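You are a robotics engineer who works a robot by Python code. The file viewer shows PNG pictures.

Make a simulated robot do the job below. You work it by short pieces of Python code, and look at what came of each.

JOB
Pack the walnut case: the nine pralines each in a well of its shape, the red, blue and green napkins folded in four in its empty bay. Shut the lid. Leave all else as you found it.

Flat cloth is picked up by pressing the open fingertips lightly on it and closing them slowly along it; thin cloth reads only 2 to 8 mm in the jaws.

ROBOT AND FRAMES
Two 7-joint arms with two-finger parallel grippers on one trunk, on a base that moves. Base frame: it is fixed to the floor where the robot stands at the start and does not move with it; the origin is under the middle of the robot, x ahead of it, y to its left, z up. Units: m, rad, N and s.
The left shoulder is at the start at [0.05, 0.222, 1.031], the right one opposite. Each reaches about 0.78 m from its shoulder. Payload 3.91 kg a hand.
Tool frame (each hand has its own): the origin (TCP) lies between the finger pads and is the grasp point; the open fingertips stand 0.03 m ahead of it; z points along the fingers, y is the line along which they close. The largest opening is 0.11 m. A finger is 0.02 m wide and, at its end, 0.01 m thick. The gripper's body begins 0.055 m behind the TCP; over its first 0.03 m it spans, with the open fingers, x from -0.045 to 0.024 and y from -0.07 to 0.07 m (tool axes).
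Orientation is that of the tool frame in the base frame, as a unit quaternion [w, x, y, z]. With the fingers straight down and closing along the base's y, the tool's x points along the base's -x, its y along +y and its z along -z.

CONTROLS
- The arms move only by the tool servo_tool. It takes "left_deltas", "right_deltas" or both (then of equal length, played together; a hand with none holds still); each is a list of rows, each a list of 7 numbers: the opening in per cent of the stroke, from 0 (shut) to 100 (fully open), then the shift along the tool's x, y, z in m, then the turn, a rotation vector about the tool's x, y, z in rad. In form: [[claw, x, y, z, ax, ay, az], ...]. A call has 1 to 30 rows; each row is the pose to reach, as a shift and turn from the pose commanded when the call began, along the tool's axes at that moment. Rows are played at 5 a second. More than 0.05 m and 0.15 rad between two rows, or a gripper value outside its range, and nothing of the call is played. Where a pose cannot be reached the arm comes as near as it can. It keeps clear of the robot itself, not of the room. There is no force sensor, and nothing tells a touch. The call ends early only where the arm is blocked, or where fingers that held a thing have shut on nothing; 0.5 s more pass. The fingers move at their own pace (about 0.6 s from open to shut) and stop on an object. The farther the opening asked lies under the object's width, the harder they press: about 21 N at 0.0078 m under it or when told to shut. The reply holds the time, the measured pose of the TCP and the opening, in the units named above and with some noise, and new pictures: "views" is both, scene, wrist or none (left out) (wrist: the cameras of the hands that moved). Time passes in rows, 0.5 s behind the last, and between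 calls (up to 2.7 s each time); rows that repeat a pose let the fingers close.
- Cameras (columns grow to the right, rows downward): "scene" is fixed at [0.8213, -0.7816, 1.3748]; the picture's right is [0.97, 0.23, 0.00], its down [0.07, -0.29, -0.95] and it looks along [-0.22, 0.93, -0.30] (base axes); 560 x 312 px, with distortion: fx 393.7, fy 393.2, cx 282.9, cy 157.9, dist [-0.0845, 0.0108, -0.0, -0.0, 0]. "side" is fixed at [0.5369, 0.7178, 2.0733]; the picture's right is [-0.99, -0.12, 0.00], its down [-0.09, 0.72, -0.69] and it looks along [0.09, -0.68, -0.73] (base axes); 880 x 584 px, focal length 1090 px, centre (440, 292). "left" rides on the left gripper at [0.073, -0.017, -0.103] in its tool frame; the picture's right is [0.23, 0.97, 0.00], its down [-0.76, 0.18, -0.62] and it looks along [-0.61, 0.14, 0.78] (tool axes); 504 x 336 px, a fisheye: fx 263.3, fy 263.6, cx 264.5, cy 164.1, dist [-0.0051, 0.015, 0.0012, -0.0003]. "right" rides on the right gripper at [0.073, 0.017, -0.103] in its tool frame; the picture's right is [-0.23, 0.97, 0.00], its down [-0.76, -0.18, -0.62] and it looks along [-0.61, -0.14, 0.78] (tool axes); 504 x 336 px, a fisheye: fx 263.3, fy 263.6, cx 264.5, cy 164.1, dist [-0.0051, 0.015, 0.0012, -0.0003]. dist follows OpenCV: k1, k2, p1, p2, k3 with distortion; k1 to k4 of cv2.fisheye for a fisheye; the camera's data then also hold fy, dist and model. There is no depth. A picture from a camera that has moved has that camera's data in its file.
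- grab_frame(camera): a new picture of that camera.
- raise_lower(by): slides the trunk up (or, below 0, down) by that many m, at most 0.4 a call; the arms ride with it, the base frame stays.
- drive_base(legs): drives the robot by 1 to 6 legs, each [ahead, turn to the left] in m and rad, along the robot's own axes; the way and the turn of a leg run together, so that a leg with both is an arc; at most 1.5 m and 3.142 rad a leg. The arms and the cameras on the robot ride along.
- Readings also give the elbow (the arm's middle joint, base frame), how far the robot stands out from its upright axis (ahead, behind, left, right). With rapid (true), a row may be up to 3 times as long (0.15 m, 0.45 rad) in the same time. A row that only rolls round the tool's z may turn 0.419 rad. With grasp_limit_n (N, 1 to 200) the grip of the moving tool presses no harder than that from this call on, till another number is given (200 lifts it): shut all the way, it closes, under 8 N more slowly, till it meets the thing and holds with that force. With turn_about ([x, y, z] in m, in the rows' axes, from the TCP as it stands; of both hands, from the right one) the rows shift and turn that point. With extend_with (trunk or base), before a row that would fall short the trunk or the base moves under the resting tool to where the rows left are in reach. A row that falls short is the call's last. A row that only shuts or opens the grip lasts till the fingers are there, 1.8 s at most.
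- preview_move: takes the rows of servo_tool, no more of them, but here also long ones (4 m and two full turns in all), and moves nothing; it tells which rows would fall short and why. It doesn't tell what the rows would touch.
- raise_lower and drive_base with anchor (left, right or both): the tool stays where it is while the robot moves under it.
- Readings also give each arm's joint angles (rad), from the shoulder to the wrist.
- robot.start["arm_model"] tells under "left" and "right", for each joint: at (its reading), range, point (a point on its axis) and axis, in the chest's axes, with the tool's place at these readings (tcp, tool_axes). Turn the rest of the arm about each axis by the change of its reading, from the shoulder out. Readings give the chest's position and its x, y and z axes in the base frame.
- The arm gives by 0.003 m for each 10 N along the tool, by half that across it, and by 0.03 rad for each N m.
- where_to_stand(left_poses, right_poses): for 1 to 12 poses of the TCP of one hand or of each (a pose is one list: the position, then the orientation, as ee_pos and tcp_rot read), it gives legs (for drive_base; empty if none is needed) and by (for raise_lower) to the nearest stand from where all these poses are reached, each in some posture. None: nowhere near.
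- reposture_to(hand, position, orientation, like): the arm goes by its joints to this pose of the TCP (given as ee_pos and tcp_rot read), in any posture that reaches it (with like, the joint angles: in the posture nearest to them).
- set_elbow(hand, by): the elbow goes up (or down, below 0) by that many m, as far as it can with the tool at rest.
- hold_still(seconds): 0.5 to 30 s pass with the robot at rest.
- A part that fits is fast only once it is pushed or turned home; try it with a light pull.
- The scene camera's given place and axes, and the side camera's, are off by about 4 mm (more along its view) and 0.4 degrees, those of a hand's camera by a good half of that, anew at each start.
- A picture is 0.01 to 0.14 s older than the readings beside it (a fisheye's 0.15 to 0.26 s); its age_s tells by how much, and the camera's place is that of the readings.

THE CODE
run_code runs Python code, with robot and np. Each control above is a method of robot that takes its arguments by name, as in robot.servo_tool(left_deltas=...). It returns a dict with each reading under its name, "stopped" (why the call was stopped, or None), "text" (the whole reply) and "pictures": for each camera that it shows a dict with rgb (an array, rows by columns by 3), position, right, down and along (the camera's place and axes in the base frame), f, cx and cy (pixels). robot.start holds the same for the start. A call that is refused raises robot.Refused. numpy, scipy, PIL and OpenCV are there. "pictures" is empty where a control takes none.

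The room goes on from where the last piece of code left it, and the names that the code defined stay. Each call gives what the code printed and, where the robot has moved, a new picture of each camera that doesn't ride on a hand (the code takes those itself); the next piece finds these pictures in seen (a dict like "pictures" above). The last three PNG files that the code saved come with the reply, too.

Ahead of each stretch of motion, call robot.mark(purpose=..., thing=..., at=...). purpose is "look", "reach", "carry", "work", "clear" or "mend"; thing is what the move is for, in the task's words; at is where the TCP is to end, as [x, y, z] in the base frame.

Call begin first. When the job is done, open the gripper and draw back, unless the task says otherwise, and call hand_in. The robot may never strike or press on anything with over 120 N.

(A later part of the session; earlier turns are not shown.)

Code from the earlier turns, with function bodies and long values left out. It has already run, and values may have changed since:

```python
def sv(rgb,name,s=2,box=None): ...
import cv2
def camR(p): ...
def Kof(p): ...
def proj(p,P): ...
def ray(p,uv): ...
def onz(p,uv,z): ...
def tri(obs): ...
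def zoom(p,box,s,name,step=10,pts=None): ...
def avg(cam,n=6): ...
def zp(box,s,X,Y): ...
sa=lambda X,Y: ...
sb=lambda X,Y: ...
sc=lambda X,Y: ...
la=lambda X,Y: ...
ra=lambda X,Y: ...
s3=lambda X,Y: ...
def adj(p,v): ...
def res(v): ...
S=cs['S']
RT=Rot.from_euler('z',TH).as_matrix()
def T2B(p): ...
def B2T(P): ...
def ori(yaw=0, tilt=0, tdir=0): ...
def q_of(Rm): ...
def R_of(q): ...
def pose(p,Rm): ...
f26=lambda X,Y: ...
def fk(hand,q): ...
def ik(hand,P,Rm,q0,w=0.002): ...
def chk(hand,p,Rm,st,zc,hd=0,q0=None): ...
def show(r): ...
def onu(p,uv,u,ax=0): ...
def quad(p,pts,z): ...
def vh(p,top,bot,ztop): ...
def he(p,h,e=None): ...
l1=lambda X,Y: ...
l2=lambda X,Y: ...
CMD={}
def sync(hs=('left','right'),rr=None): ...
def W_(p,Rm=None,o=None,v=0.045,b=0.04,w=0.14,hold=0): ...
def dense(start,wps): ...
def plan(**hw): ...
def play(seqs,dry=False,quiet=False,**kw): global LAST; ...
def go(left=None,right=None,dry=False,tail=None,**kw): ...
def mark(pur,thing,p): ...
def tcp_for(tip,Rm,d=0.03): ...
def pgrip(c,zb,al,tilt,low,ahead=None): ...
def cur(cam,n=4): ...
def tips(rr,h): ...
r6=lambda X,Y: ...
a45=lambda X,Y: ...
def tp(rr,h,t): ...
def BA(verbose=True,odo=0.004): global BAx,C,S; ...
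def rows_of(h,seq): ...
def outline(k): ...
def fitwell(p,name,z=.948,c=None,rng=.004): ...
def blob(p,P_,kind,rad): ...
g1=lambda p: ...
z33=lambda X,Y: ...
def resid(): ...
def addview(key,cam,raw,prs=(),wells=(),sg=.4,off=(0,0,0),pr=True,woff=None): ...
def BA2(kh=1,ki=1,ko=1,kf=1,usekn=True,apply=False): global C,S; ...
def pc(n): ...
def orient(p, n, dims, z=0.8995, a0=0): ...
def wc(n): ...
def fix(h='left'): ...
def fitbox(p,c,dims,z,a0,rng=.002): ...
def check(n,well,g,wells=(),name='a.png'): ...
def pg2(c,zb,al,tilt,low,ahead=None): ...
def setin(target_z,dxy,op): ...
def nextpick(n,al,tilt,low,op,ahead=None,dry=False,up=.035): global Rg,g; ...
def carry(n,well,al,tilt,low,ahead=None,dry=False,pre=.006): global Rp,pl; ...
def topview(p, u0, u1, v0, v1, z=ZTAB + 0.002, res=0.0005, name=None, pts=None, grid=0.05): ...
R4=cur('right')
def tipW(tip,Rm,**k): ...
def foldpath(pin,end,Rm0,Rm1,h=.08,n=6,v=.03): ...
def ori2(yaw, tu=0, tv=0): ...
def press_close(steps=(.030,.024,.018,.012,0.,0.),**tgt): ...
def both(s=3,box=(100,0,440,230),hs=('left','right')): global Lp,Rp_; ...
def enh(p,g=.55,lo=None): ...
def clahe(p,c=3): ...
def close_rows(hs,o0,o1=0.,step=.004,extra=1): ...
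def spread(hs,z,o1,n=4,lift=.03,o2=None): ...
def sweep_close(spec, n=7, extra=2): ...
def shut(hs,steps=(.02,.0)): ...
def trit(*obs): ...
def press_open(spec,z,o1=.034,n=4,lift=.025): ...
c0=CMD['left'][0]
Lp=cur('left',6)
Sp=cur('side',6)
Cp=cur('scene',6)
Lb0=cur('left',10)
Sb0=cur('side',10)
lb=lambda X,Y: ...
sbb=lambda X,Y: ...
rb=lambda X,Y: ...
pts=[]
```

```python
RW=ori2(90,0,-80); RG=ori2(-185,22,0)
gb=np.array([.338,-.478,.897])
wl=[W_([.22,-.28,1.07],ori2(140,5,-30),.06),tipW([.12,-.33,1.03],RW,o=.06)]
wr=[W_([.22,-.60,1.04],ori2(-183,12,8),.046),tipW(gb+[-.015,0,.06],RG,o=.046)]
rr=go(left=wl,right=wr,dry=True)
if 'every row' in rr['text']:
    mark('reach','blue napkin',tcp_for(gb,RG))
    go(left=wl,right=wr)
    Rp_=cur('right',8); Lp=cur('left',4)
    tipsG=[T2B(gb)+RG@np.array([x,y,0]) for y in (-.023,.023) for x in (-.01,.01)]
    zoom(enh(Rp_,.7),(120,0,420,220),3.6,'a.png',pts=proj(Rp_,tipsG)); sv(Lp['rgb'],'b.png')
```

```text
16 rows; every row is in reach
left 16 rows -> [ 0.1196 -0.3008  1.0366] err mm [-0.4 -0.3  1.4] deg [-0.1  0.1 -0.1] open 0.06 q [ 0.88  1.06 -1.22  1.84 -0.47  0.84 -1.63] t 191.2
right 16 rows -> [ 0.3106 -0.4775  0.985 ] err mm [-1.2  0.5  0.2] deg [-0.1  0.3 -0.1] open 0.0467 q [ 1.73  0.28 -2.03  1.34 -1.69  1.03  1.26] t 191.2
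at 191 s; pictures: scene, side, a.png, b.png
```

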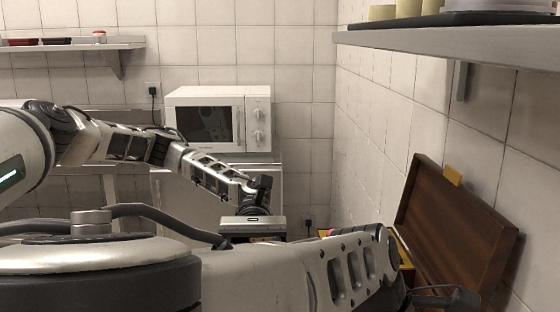

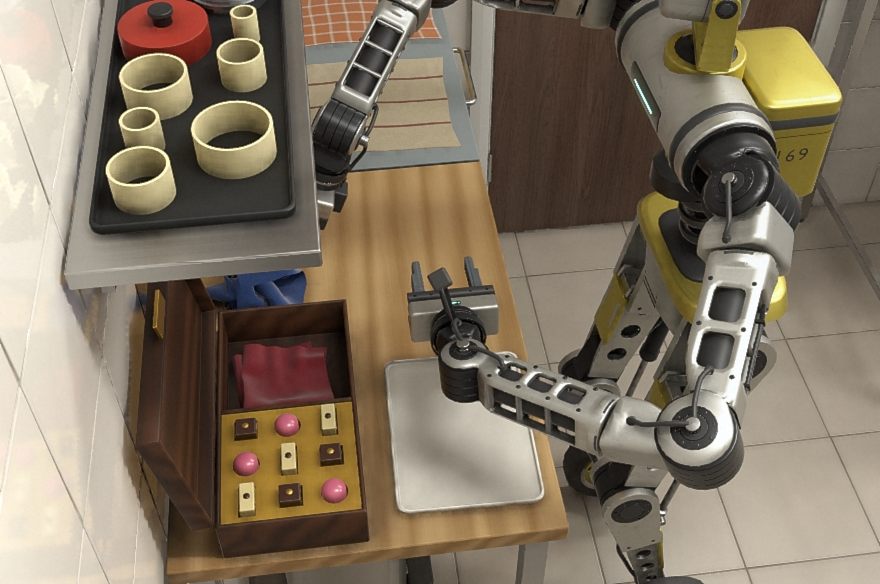

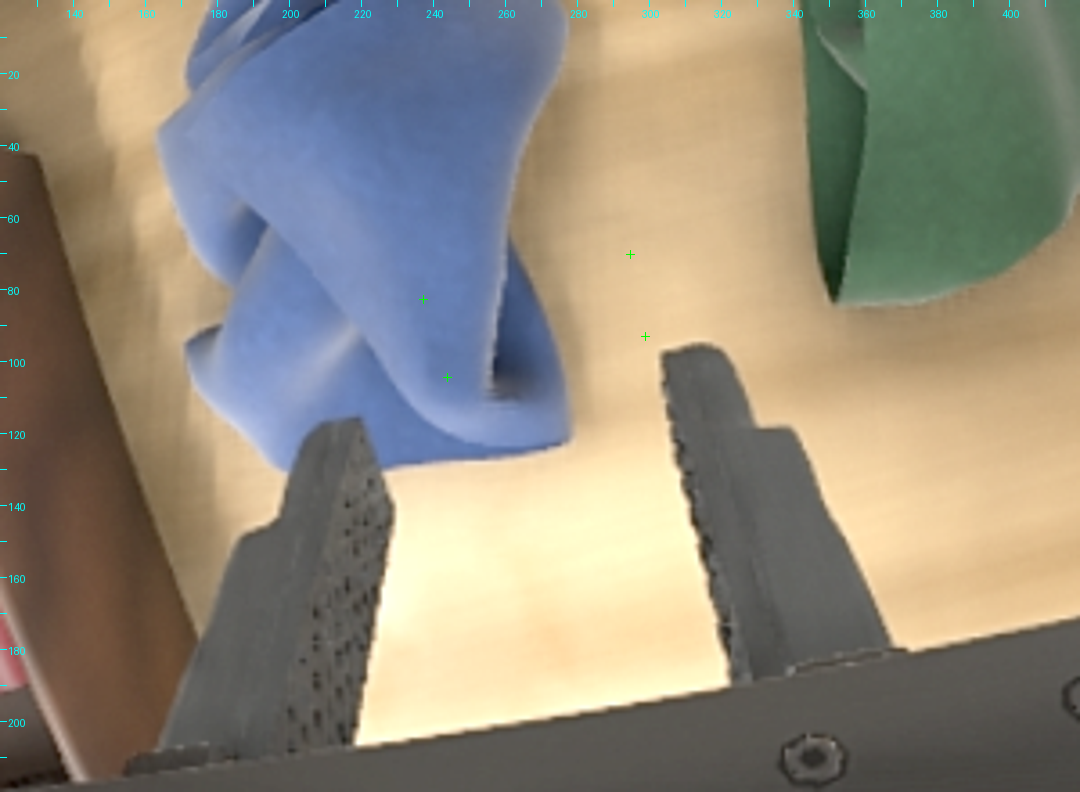

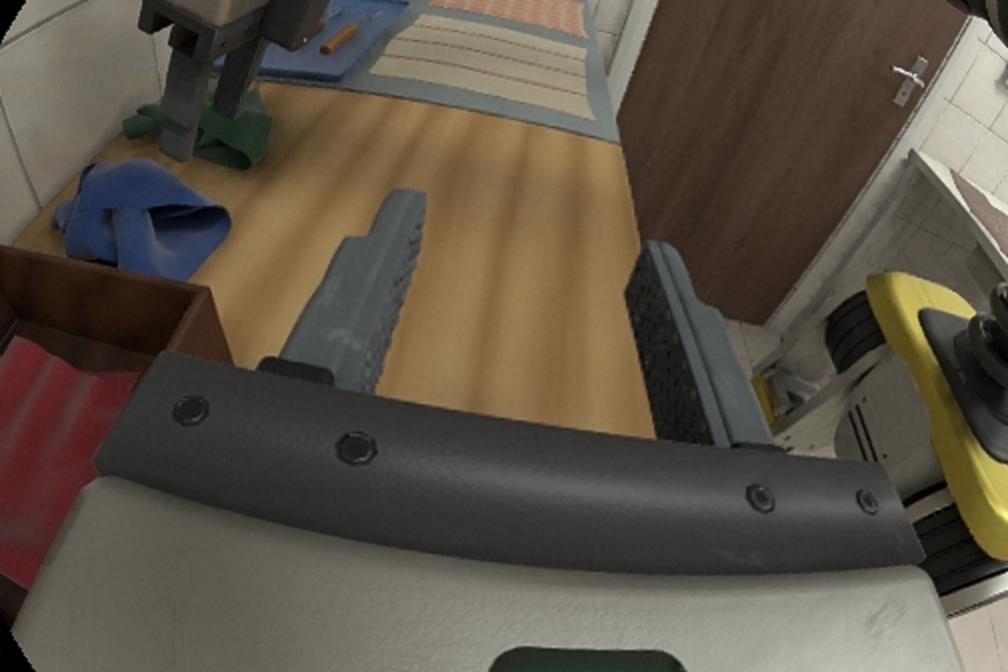

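```python
gb=np.array([.336,-.462,.899])
go(right=[tipW(gb+[-.006,0,.025],RG,o=.044,v=.025,b=.012),tipW(gb,RG,v=.012)],tail=[.02,0.])
Rp_=cur('right',4); zoom(enh(Rp_,.7),(120,0,420,220),3.6,'a.png')
RH=ori2(-150,10,25)
wr=[tipW([.32,-.475,.98],RG,v=.02,b=.04),tipW([.22,-.53,1.10],ori2(-170,15,10),v=.035,b=.05),tipW([.13,-.53,1.21],RH,v=.035)]
go(right=wr,dry=True)
```

```text
right 7 rows -> [ 0.324  -0.4612  0.9268] err mm [-0.8  0.8 -0. ] deg [-0.1  0.1 -0.1] open 0.0021 q [ 1.59  0.18 -2.05  1.16 -1.73  0.96  1.24] t 198.1
15 rows; every row is in reach
at 198 s; pictures: scene, side, a.png
```

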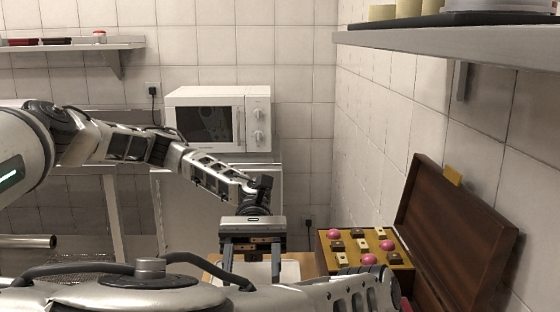

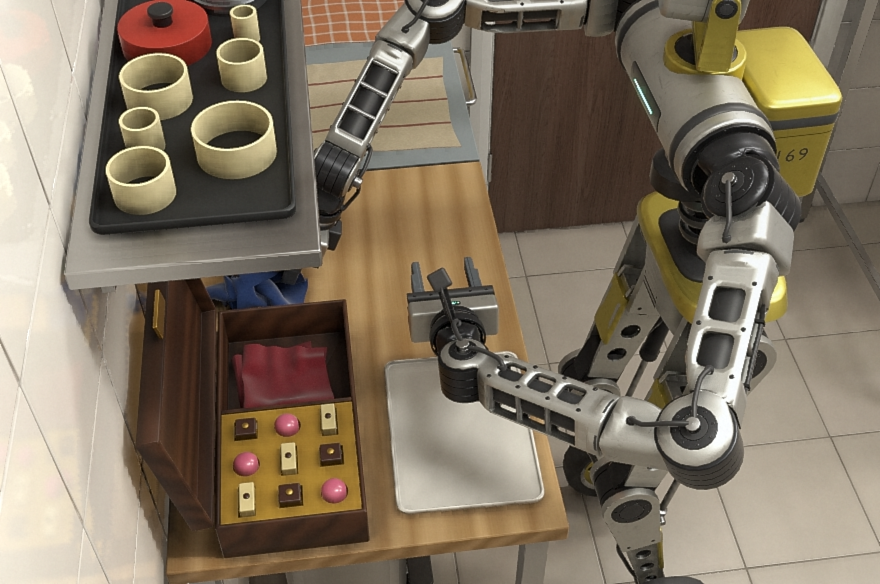

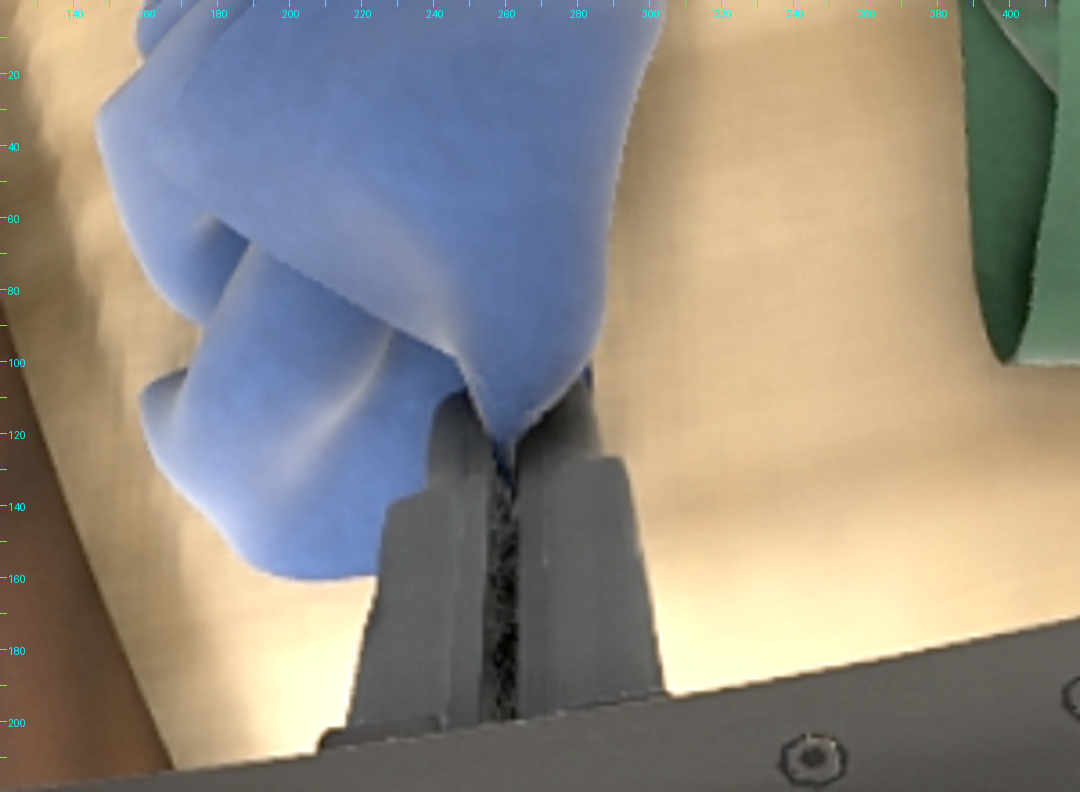

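```python
mark('work','blue napkin',tcp_for([.13,-.53,1.21],RH))
go(right=wr,tail=[0.,0.])
def look3(sbox=(330,60,530,320),ss=4):
    global Lp,Rp_,Sp,Cp
    Lp=cur('left',8); Rp_=cur('right',8); Sp=cur('side',8)
    zoom(enh(Sp,.7),sbox,ss,'c.png'); zoom(enh(Lp,.7),(0,0,504,240),2.4,'a.png',step=20); zoom(enh(Rp_,.7),(0,0,504,240),2.4,'b.png',step=20)
look3()
```

```text
right 17 rows -> [ 0.1244 -0.5427  1.2381] err mm [-0.8  0.   1.3] deg [ 0.1 -0.1 -0.1] open 0.0021 q [ 2.18  0.94 -1.64  1.96 -1.02  1.35  0.55] t 201.6
at 206 s; pictures: scene, side, c.png, a.png, b.png
```

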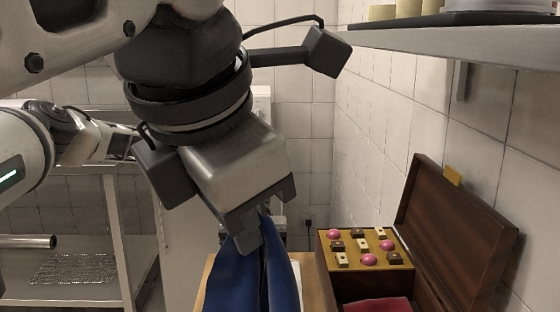

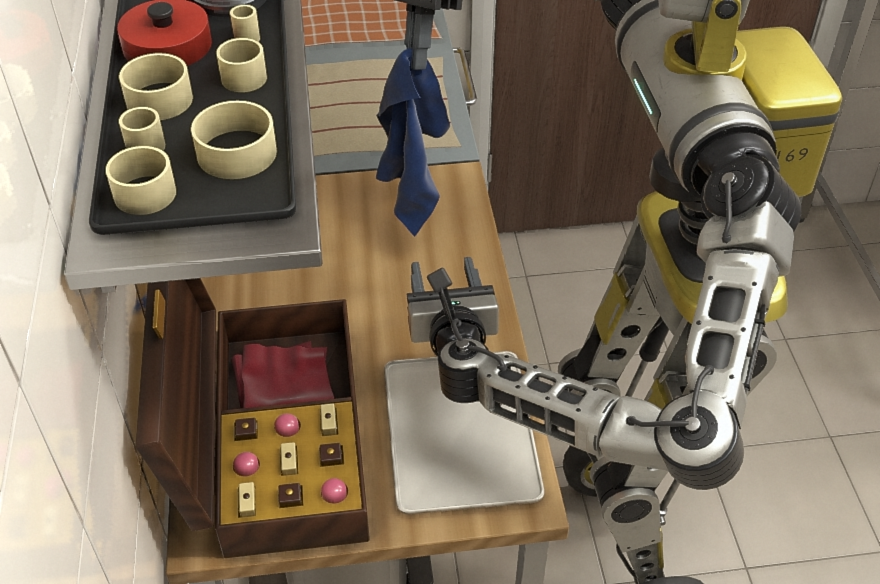

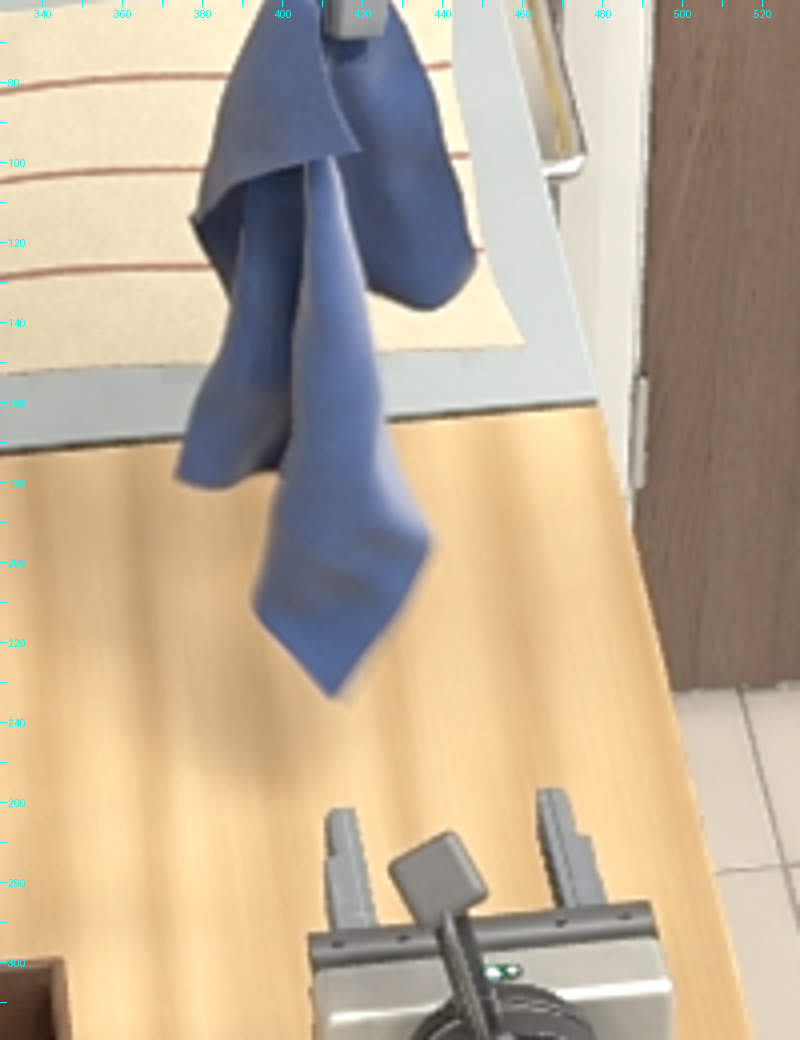

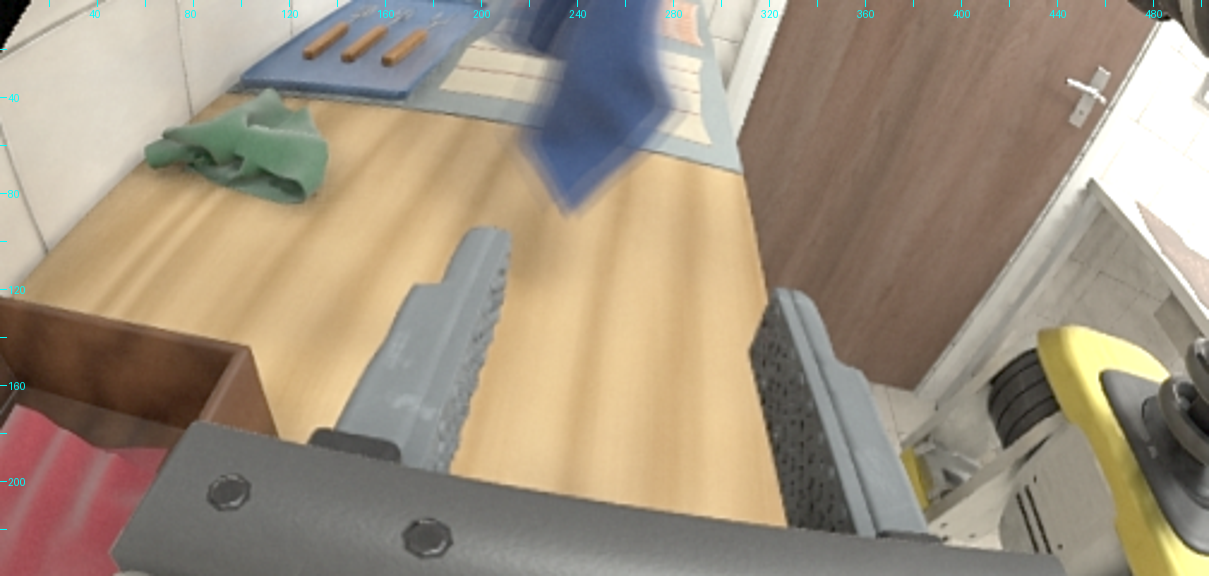

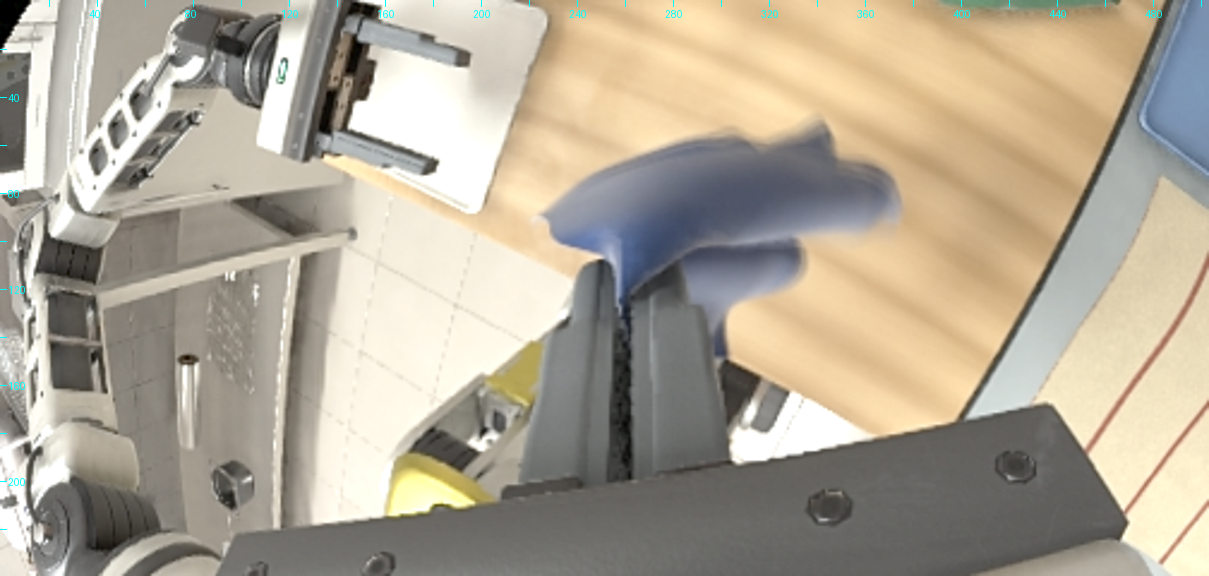

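```python
def bluemask(p):
    im=p['rgb'].astype(int); return (im[...,2]>im[...,0]+14)&(im[...,2]>im[...,1]+8)
def greenmask(p):
    im=p['rgb'].astype(int); return (im[...,1]>im[...,0]+8)&(im[...,1]>im[...,2]+6)
def lowest(p,maskf,box):
    m=maskf(p)[box[1]:box[3],box[0]:box[2]].astype(np.uint8); n,lab,st,_=cv2.connectedComponentsWithStats(m); k=1+st[1:,4].argmax()
    yy,xx=np.nonzero(lab==k); s_=yy>=yy.max()-1; return np.array([xx[s_].mean()+box[0],yy.max()+box[1]+.5])
for i in range(6):
    a=cur('left',1); b=cur('side',1)
    ua,ub=lowest(a,bluemask,(190,0,320,110)),lowest(b,bluemask,(370,150,460,255)); print(ua.round(1),ub.round(1),trit((a,ua),(b,ub)))
zoom(enh(a,.7),(180,0,320,110),6,'a.png'); zoom(enh(b,.7),(360,40,470,250),5,'c.png')
```

```text
[237.2  88.5] [414.5 234.5] (array([ 0.1411, -0.4632,  0.9639]), np.float64(0.2))
[237.2  88.5] [414.5 234.5] (array([ 0.1411, -0.4632,  0.9639]), np.float64(0.2))
[237.2  88.5] [414.5 234.5] (array([ 0.1411, -0.4632,  0.9639]), np.float64(0.2))
[237.2  88.5] [414.5 234.5] (array([ 0.1411, -0.4632,  0.9639]), np.float64(0.2))
[236.9  88.5] [414.5 234.5] (array([ 0.1413, -0.4629,  0.9641]), np.float64(0.0))
[237.2  88.5] [414.5 234.5] (array([ 0.1411, -0.4632,  0.9639]), np.float64(0.2))
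at 206 s; pictures: a.png, c.png
```

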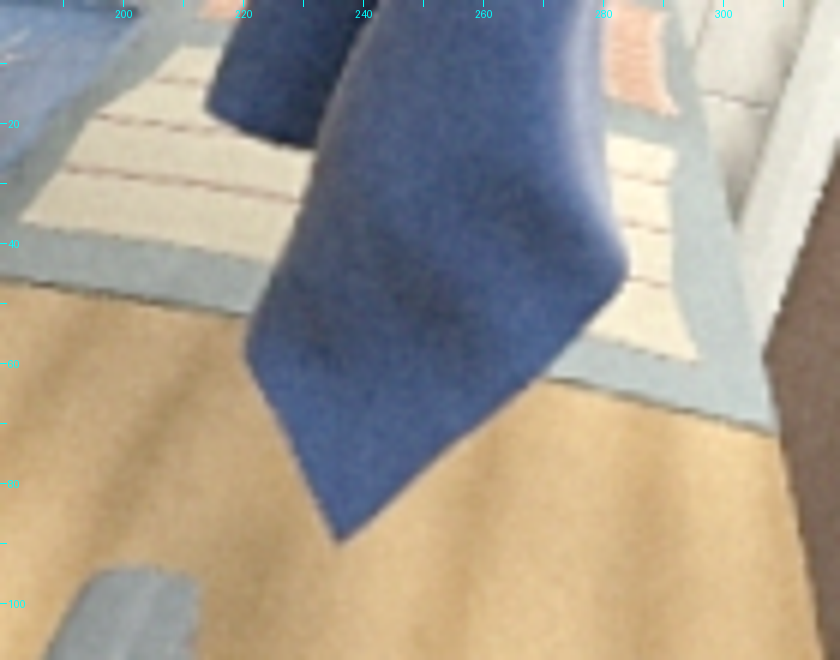

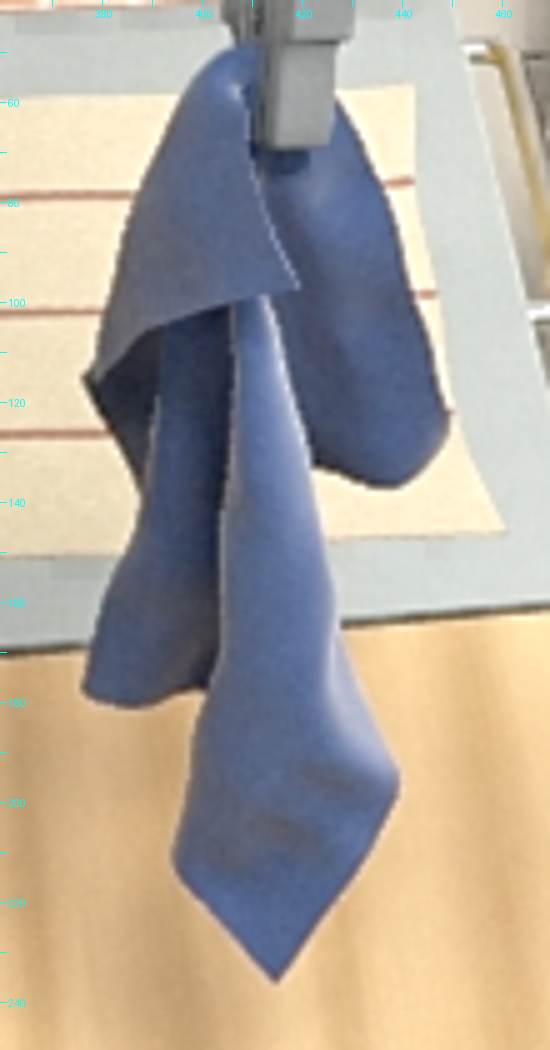

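```python
La,ua0=a,ua
mark('reach','blue napkin',tcp_for([.141,-.483,.979],RW))
go(left=[tipW([.141,-.415,.982],RW,o=.066,v=.03)],tail=[.066])
a=cur('left',2); b=cur('side',2)
ua,ub=lowest(a,bluemask,(190,0,340,170)),lowest(b,bluemask,(370,150,460,255)); print(ua,ub,trit((a,ua),(b,ub)),trit((a,ua),(La,ua0)),trit((a,ua),(La,ua0),(b,ub)))
zoom(enh(a,.7),(140,0,380,200),4,'a.png')
```

```text
left 6 rows -> [ 0.1407 -0.3863  0.9884] err mm [-0.3 -0.9  1.2] deg [-0.3  0.3 -0.4] open 0.0669 q [ 0.87  0.77 -1.29  1.69 -0.59  0.71 -1.62] t 207.2
[256.16666667 100.5       ] [412.71428571 232.5       ] (array([ 0.1428, -0.4767,  0.9552]), np.float64(0.4)) (array([ 0.1416, -0.4938,  0.944 ]), np.float64(0.3)) (array([ 0.1421, -0.4794,  0.9532]), np.float64(0.9))
at 207 s; pictures: scene, side, a.png
```

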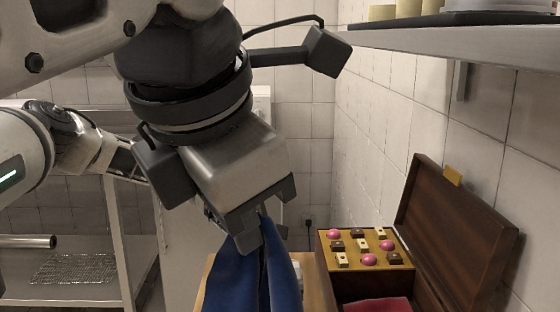

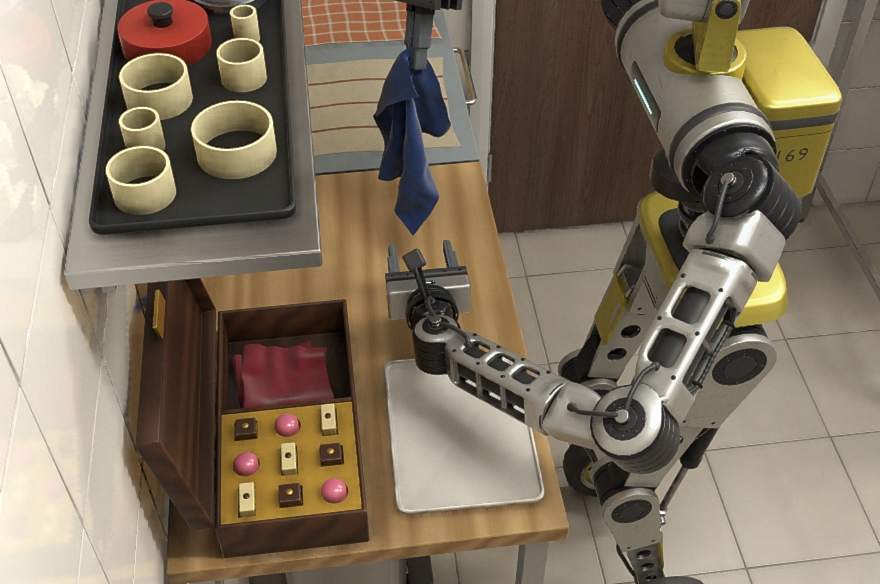

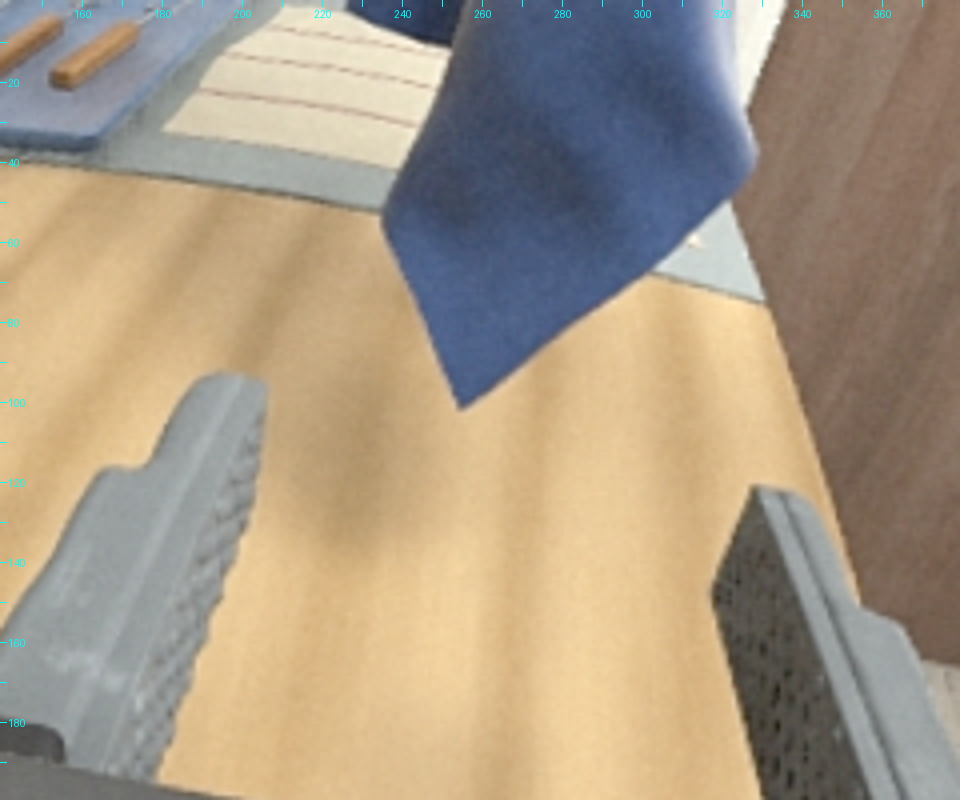

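```python
go(left=[tipW([.141,-.46,.972],RW,v=.02,b=.02),tipW([.141,-.497,.968],RW,v=.015)],tail=[.03,0.])
a=cur('left',2); b=cur('side',2)
zoom(enh(a,.7),(140,0,380,200),4,'a.png'); zoom(enh(b,.7),(360,40,470,260),5,'c.png')
```

```text
left 8 rows -> [ 0.1402 -0.4678  0.9743] err mm [-0.8 -0.4  1.1] deg [-0.3  0.2 -0.3] open 0.0019 q [ 0.9   0.55 -1.39  1.61 -0.64  0.55 -1.59] t 214.5
at 215 s; pictures: scene, side, a.png, c.png
```

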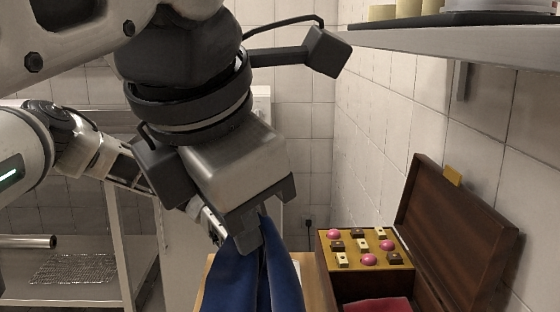

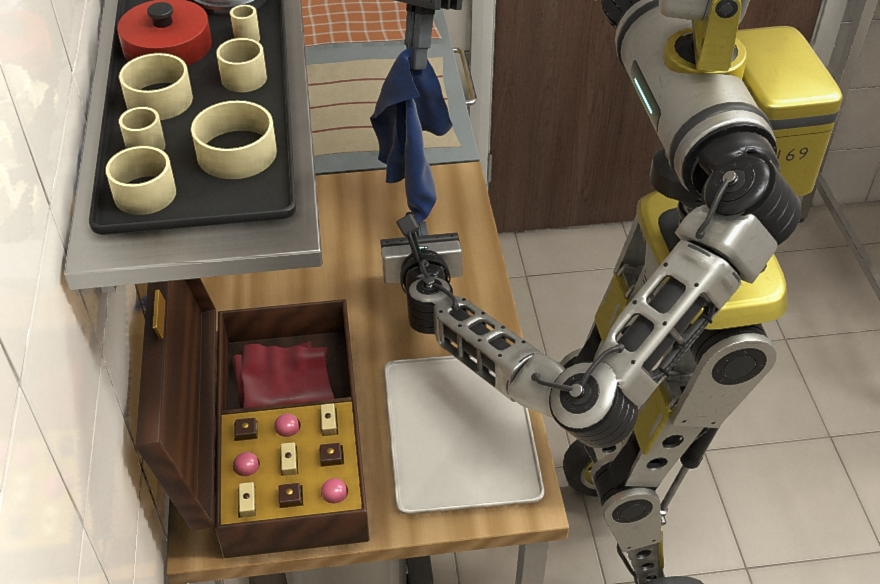

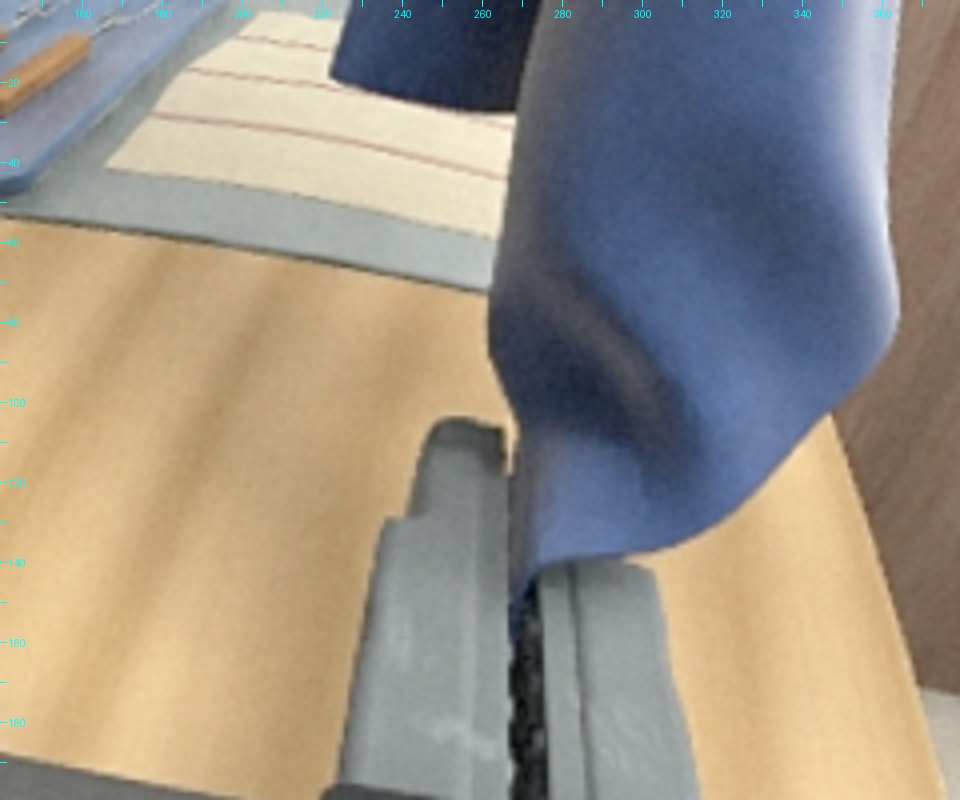

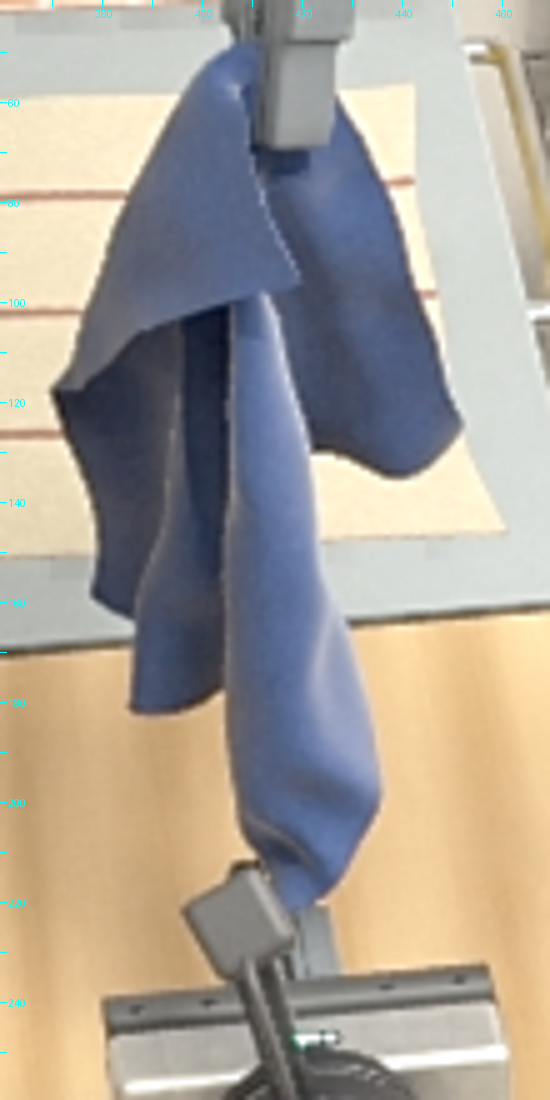

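```python
RLH=ori2(90,0,-45); RRW=ori2(-90,0,80)
wl=[tipW([.135,-.425,1.10],ori2(90,0,-65),v=.035,b=.05),tipW([.13,-.42,1.24],RLH,v=.035)]
wr=[tipW([.13,-.61,1.175],ori2(-120,5,50),v=.035,b=.05),tipW([.13,-.615,1.13],ori2(-95,0,70),v=.035)]
rr=go(left=wl,right=wr,dry=True)
if 'every row' in rr['text']:
    mark('work','blue napkin',tcp_for([.13,-.42,1.24],RLH))
    go(left=wl,right=wr)
    c0=CMD['right'][0]
    play({'right':[(c0,CMD['right'][1],.05)]})
    go(right=[tipW([.13,-.68,1.08],RRW,o=.06,v=.03)],tail=[.06])
    LAST=robot.hold_still(seconds=1.)
    Lp=cur('left',1); Rp_=cur('right',1); Sp=cur('side',1)
    zoom(enh(Sp,.7),(340,70,520,330),4,'c.png'); zoom(enh(Lp,.7),(0,0,504,240),2.4,'a.png',step=20); zoom(enh(Rp_,.7),(100,0,420,200),3.6,'b.png',step=20)
```

```text
10 rows; every row is in reach
left 10 rows -> [ 0.1301 -0.3987  1.2628] err mm [0.1 0.1 1.6] deg [ 0.1  0.1 -0.1] open 0.0019 q [ 2.08  0.66 -1.64  1.76 -0.74  1.04 -0.56] t 217.0
right 10 rows -> [ 0.129  -0.6426  1.1405] err mm [-1.   0.6  0.2] deg [ 0.2 -0.1 -0.2] open 0.002 q [ 1.55  1.43 -1.6   1.84 -0.38  1.12 -1.37] t 217.0
right 1 rows -> [ 0.1294 -0.643   1.1409] err mm [-0.6  0.1  0.6] deg [ 0.1 -0.  -0.3] open 0.0499 q [ 1.55  1.43 -1.6   1.84 -0.38  1.13 -1.37] t 217.9
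right 5 rows -> [ 0.1291 -0.7092  1.0851] err mm [-0.9  0.3 -0.1] deg [ 0.2  0.  -0.2] open 0.0609 q [ 1.34  1.44 -1.66  1.59 -0.14  1.33 -1.85] t 219.5
at 221 s; pictures: scene, side, c.png, a.png, b.png
```

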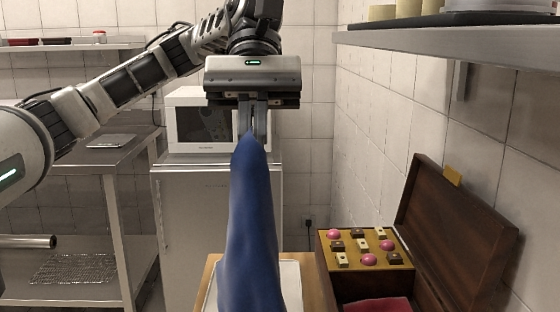

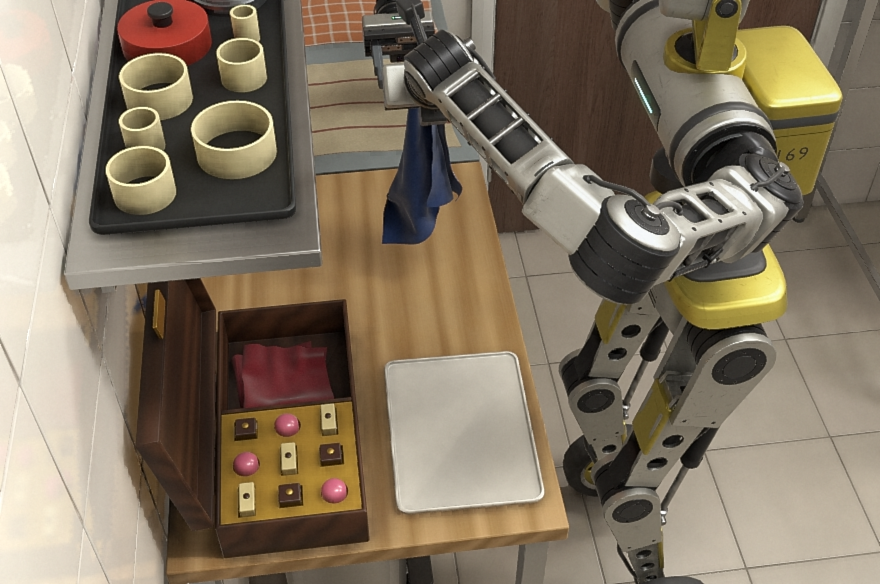

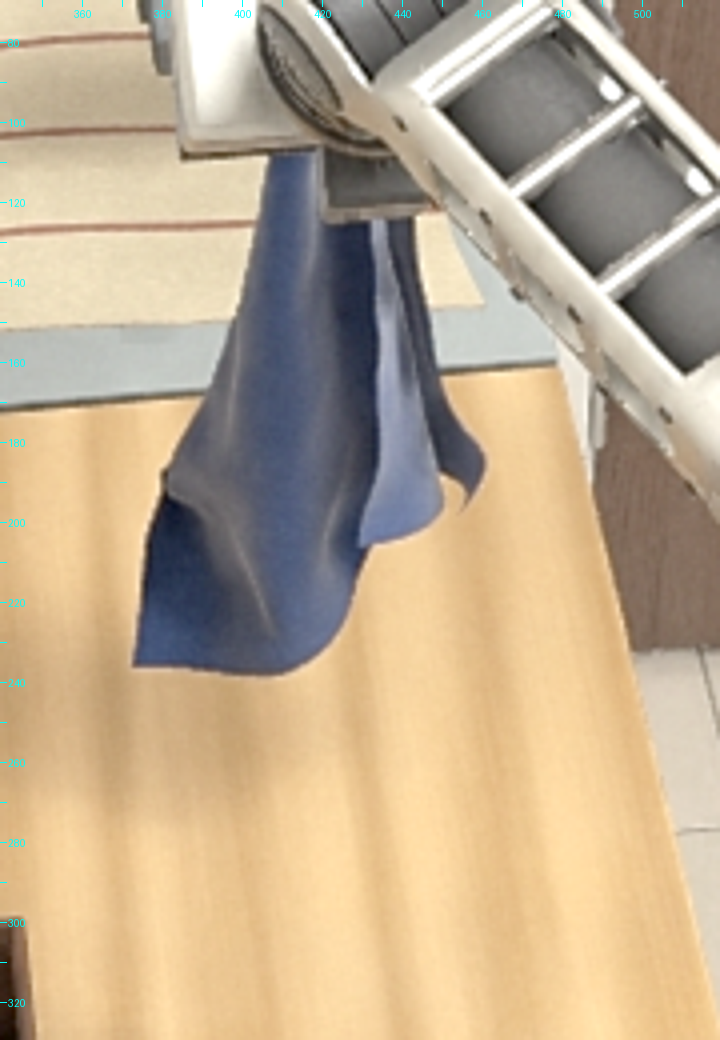

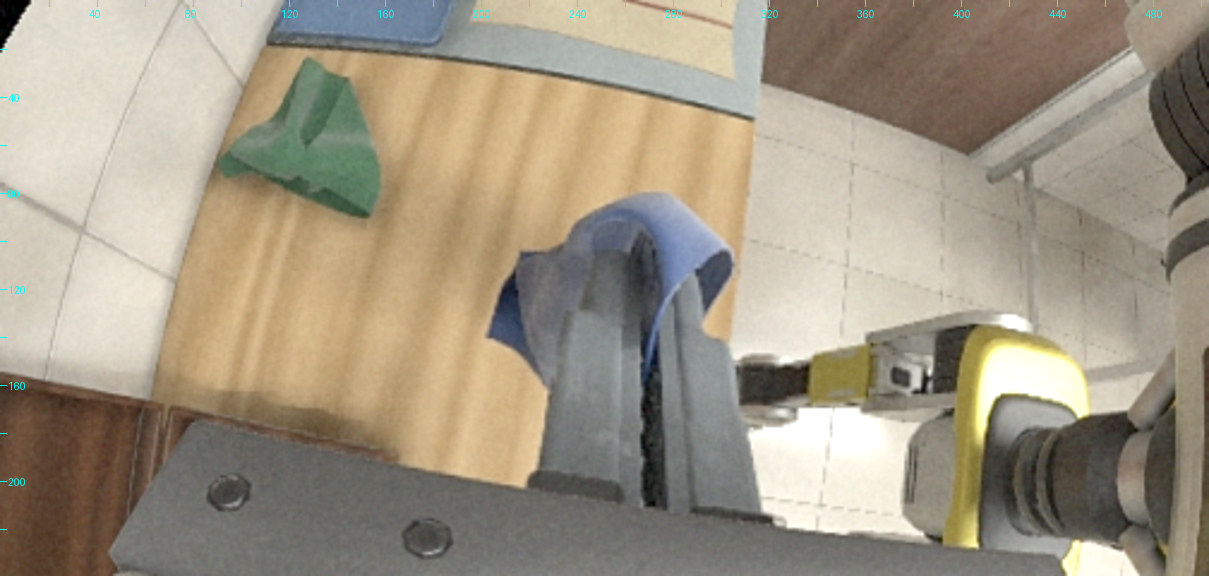

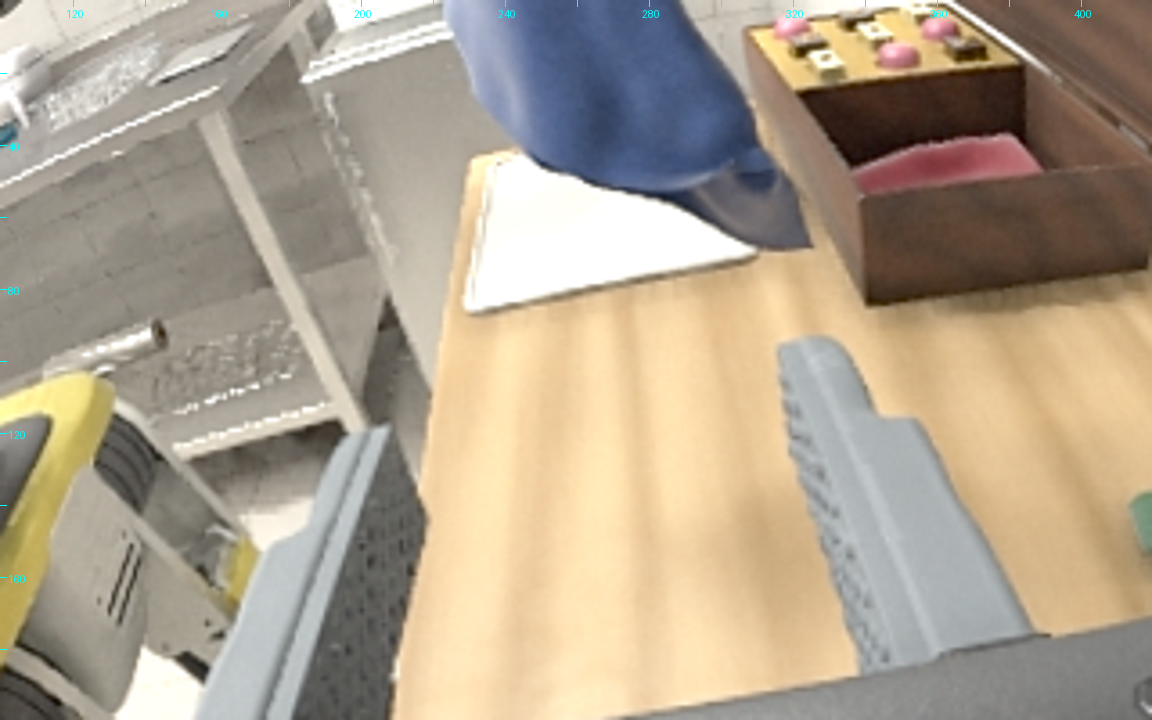

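```python
Lp=cur('left',4); Rp_=cur('right',4); Sp=cur('side',4); Cp=cur('scene',4)
Sq=cur('side',1)
zoom(enh(Sq,.7),(360,110,480,250),8,'c.png'); zoom(enh(Rp_,.7),(200,0,350,90),7,'b.png'); zoom(enh(Lp,.7),(190,60,320,180),7,'a.png')
def onsphere(p,uv,c,r):
    d=ray(p,uv)[0]@RT; o=B2T(p['position'])-c; b_=o@d; disc=b_*b_-(o@o-r*r)
    return [(c+o+d*(-b_+s_*np.sqrt(max(disc,0)))).round(3) for s_ in (-1,1)]
gA=np.array([.13,-.41,1.255])
print(trit((Sp,(372.5,235.5)),(Rp_,(324,68))))
for uv in ((429,205.5),(455,196)):
    for r_ in (.21,.235): print(uv,r_,onsphere(Sp,uv,gA,r_))
```

```text
(array([ 0.2037, -0.4546,  0.9777]), np.float64(0.1))
(429, 205.5) 0.21 [array([ 0.15 , -0.201,  1.257]), array([ 0.123, -0.433,  1.046])]
(429, 205.5) 0.235 [array([ 0.153, -0.177,  1.279]), array([ 0.12 , -0.456,  1.025])]
(455, 196) 0.21 [array([ 0.121, -0.201,  1.268]), array([ 0.085, -0.441,  1.052])]
(455, 196) 0.235 [array([ 0.125, -0.178,  1.289]), array([ 0.081, -0.464,  1.032])]
at 223 s; pictures: c.png, b.png, a.png
```

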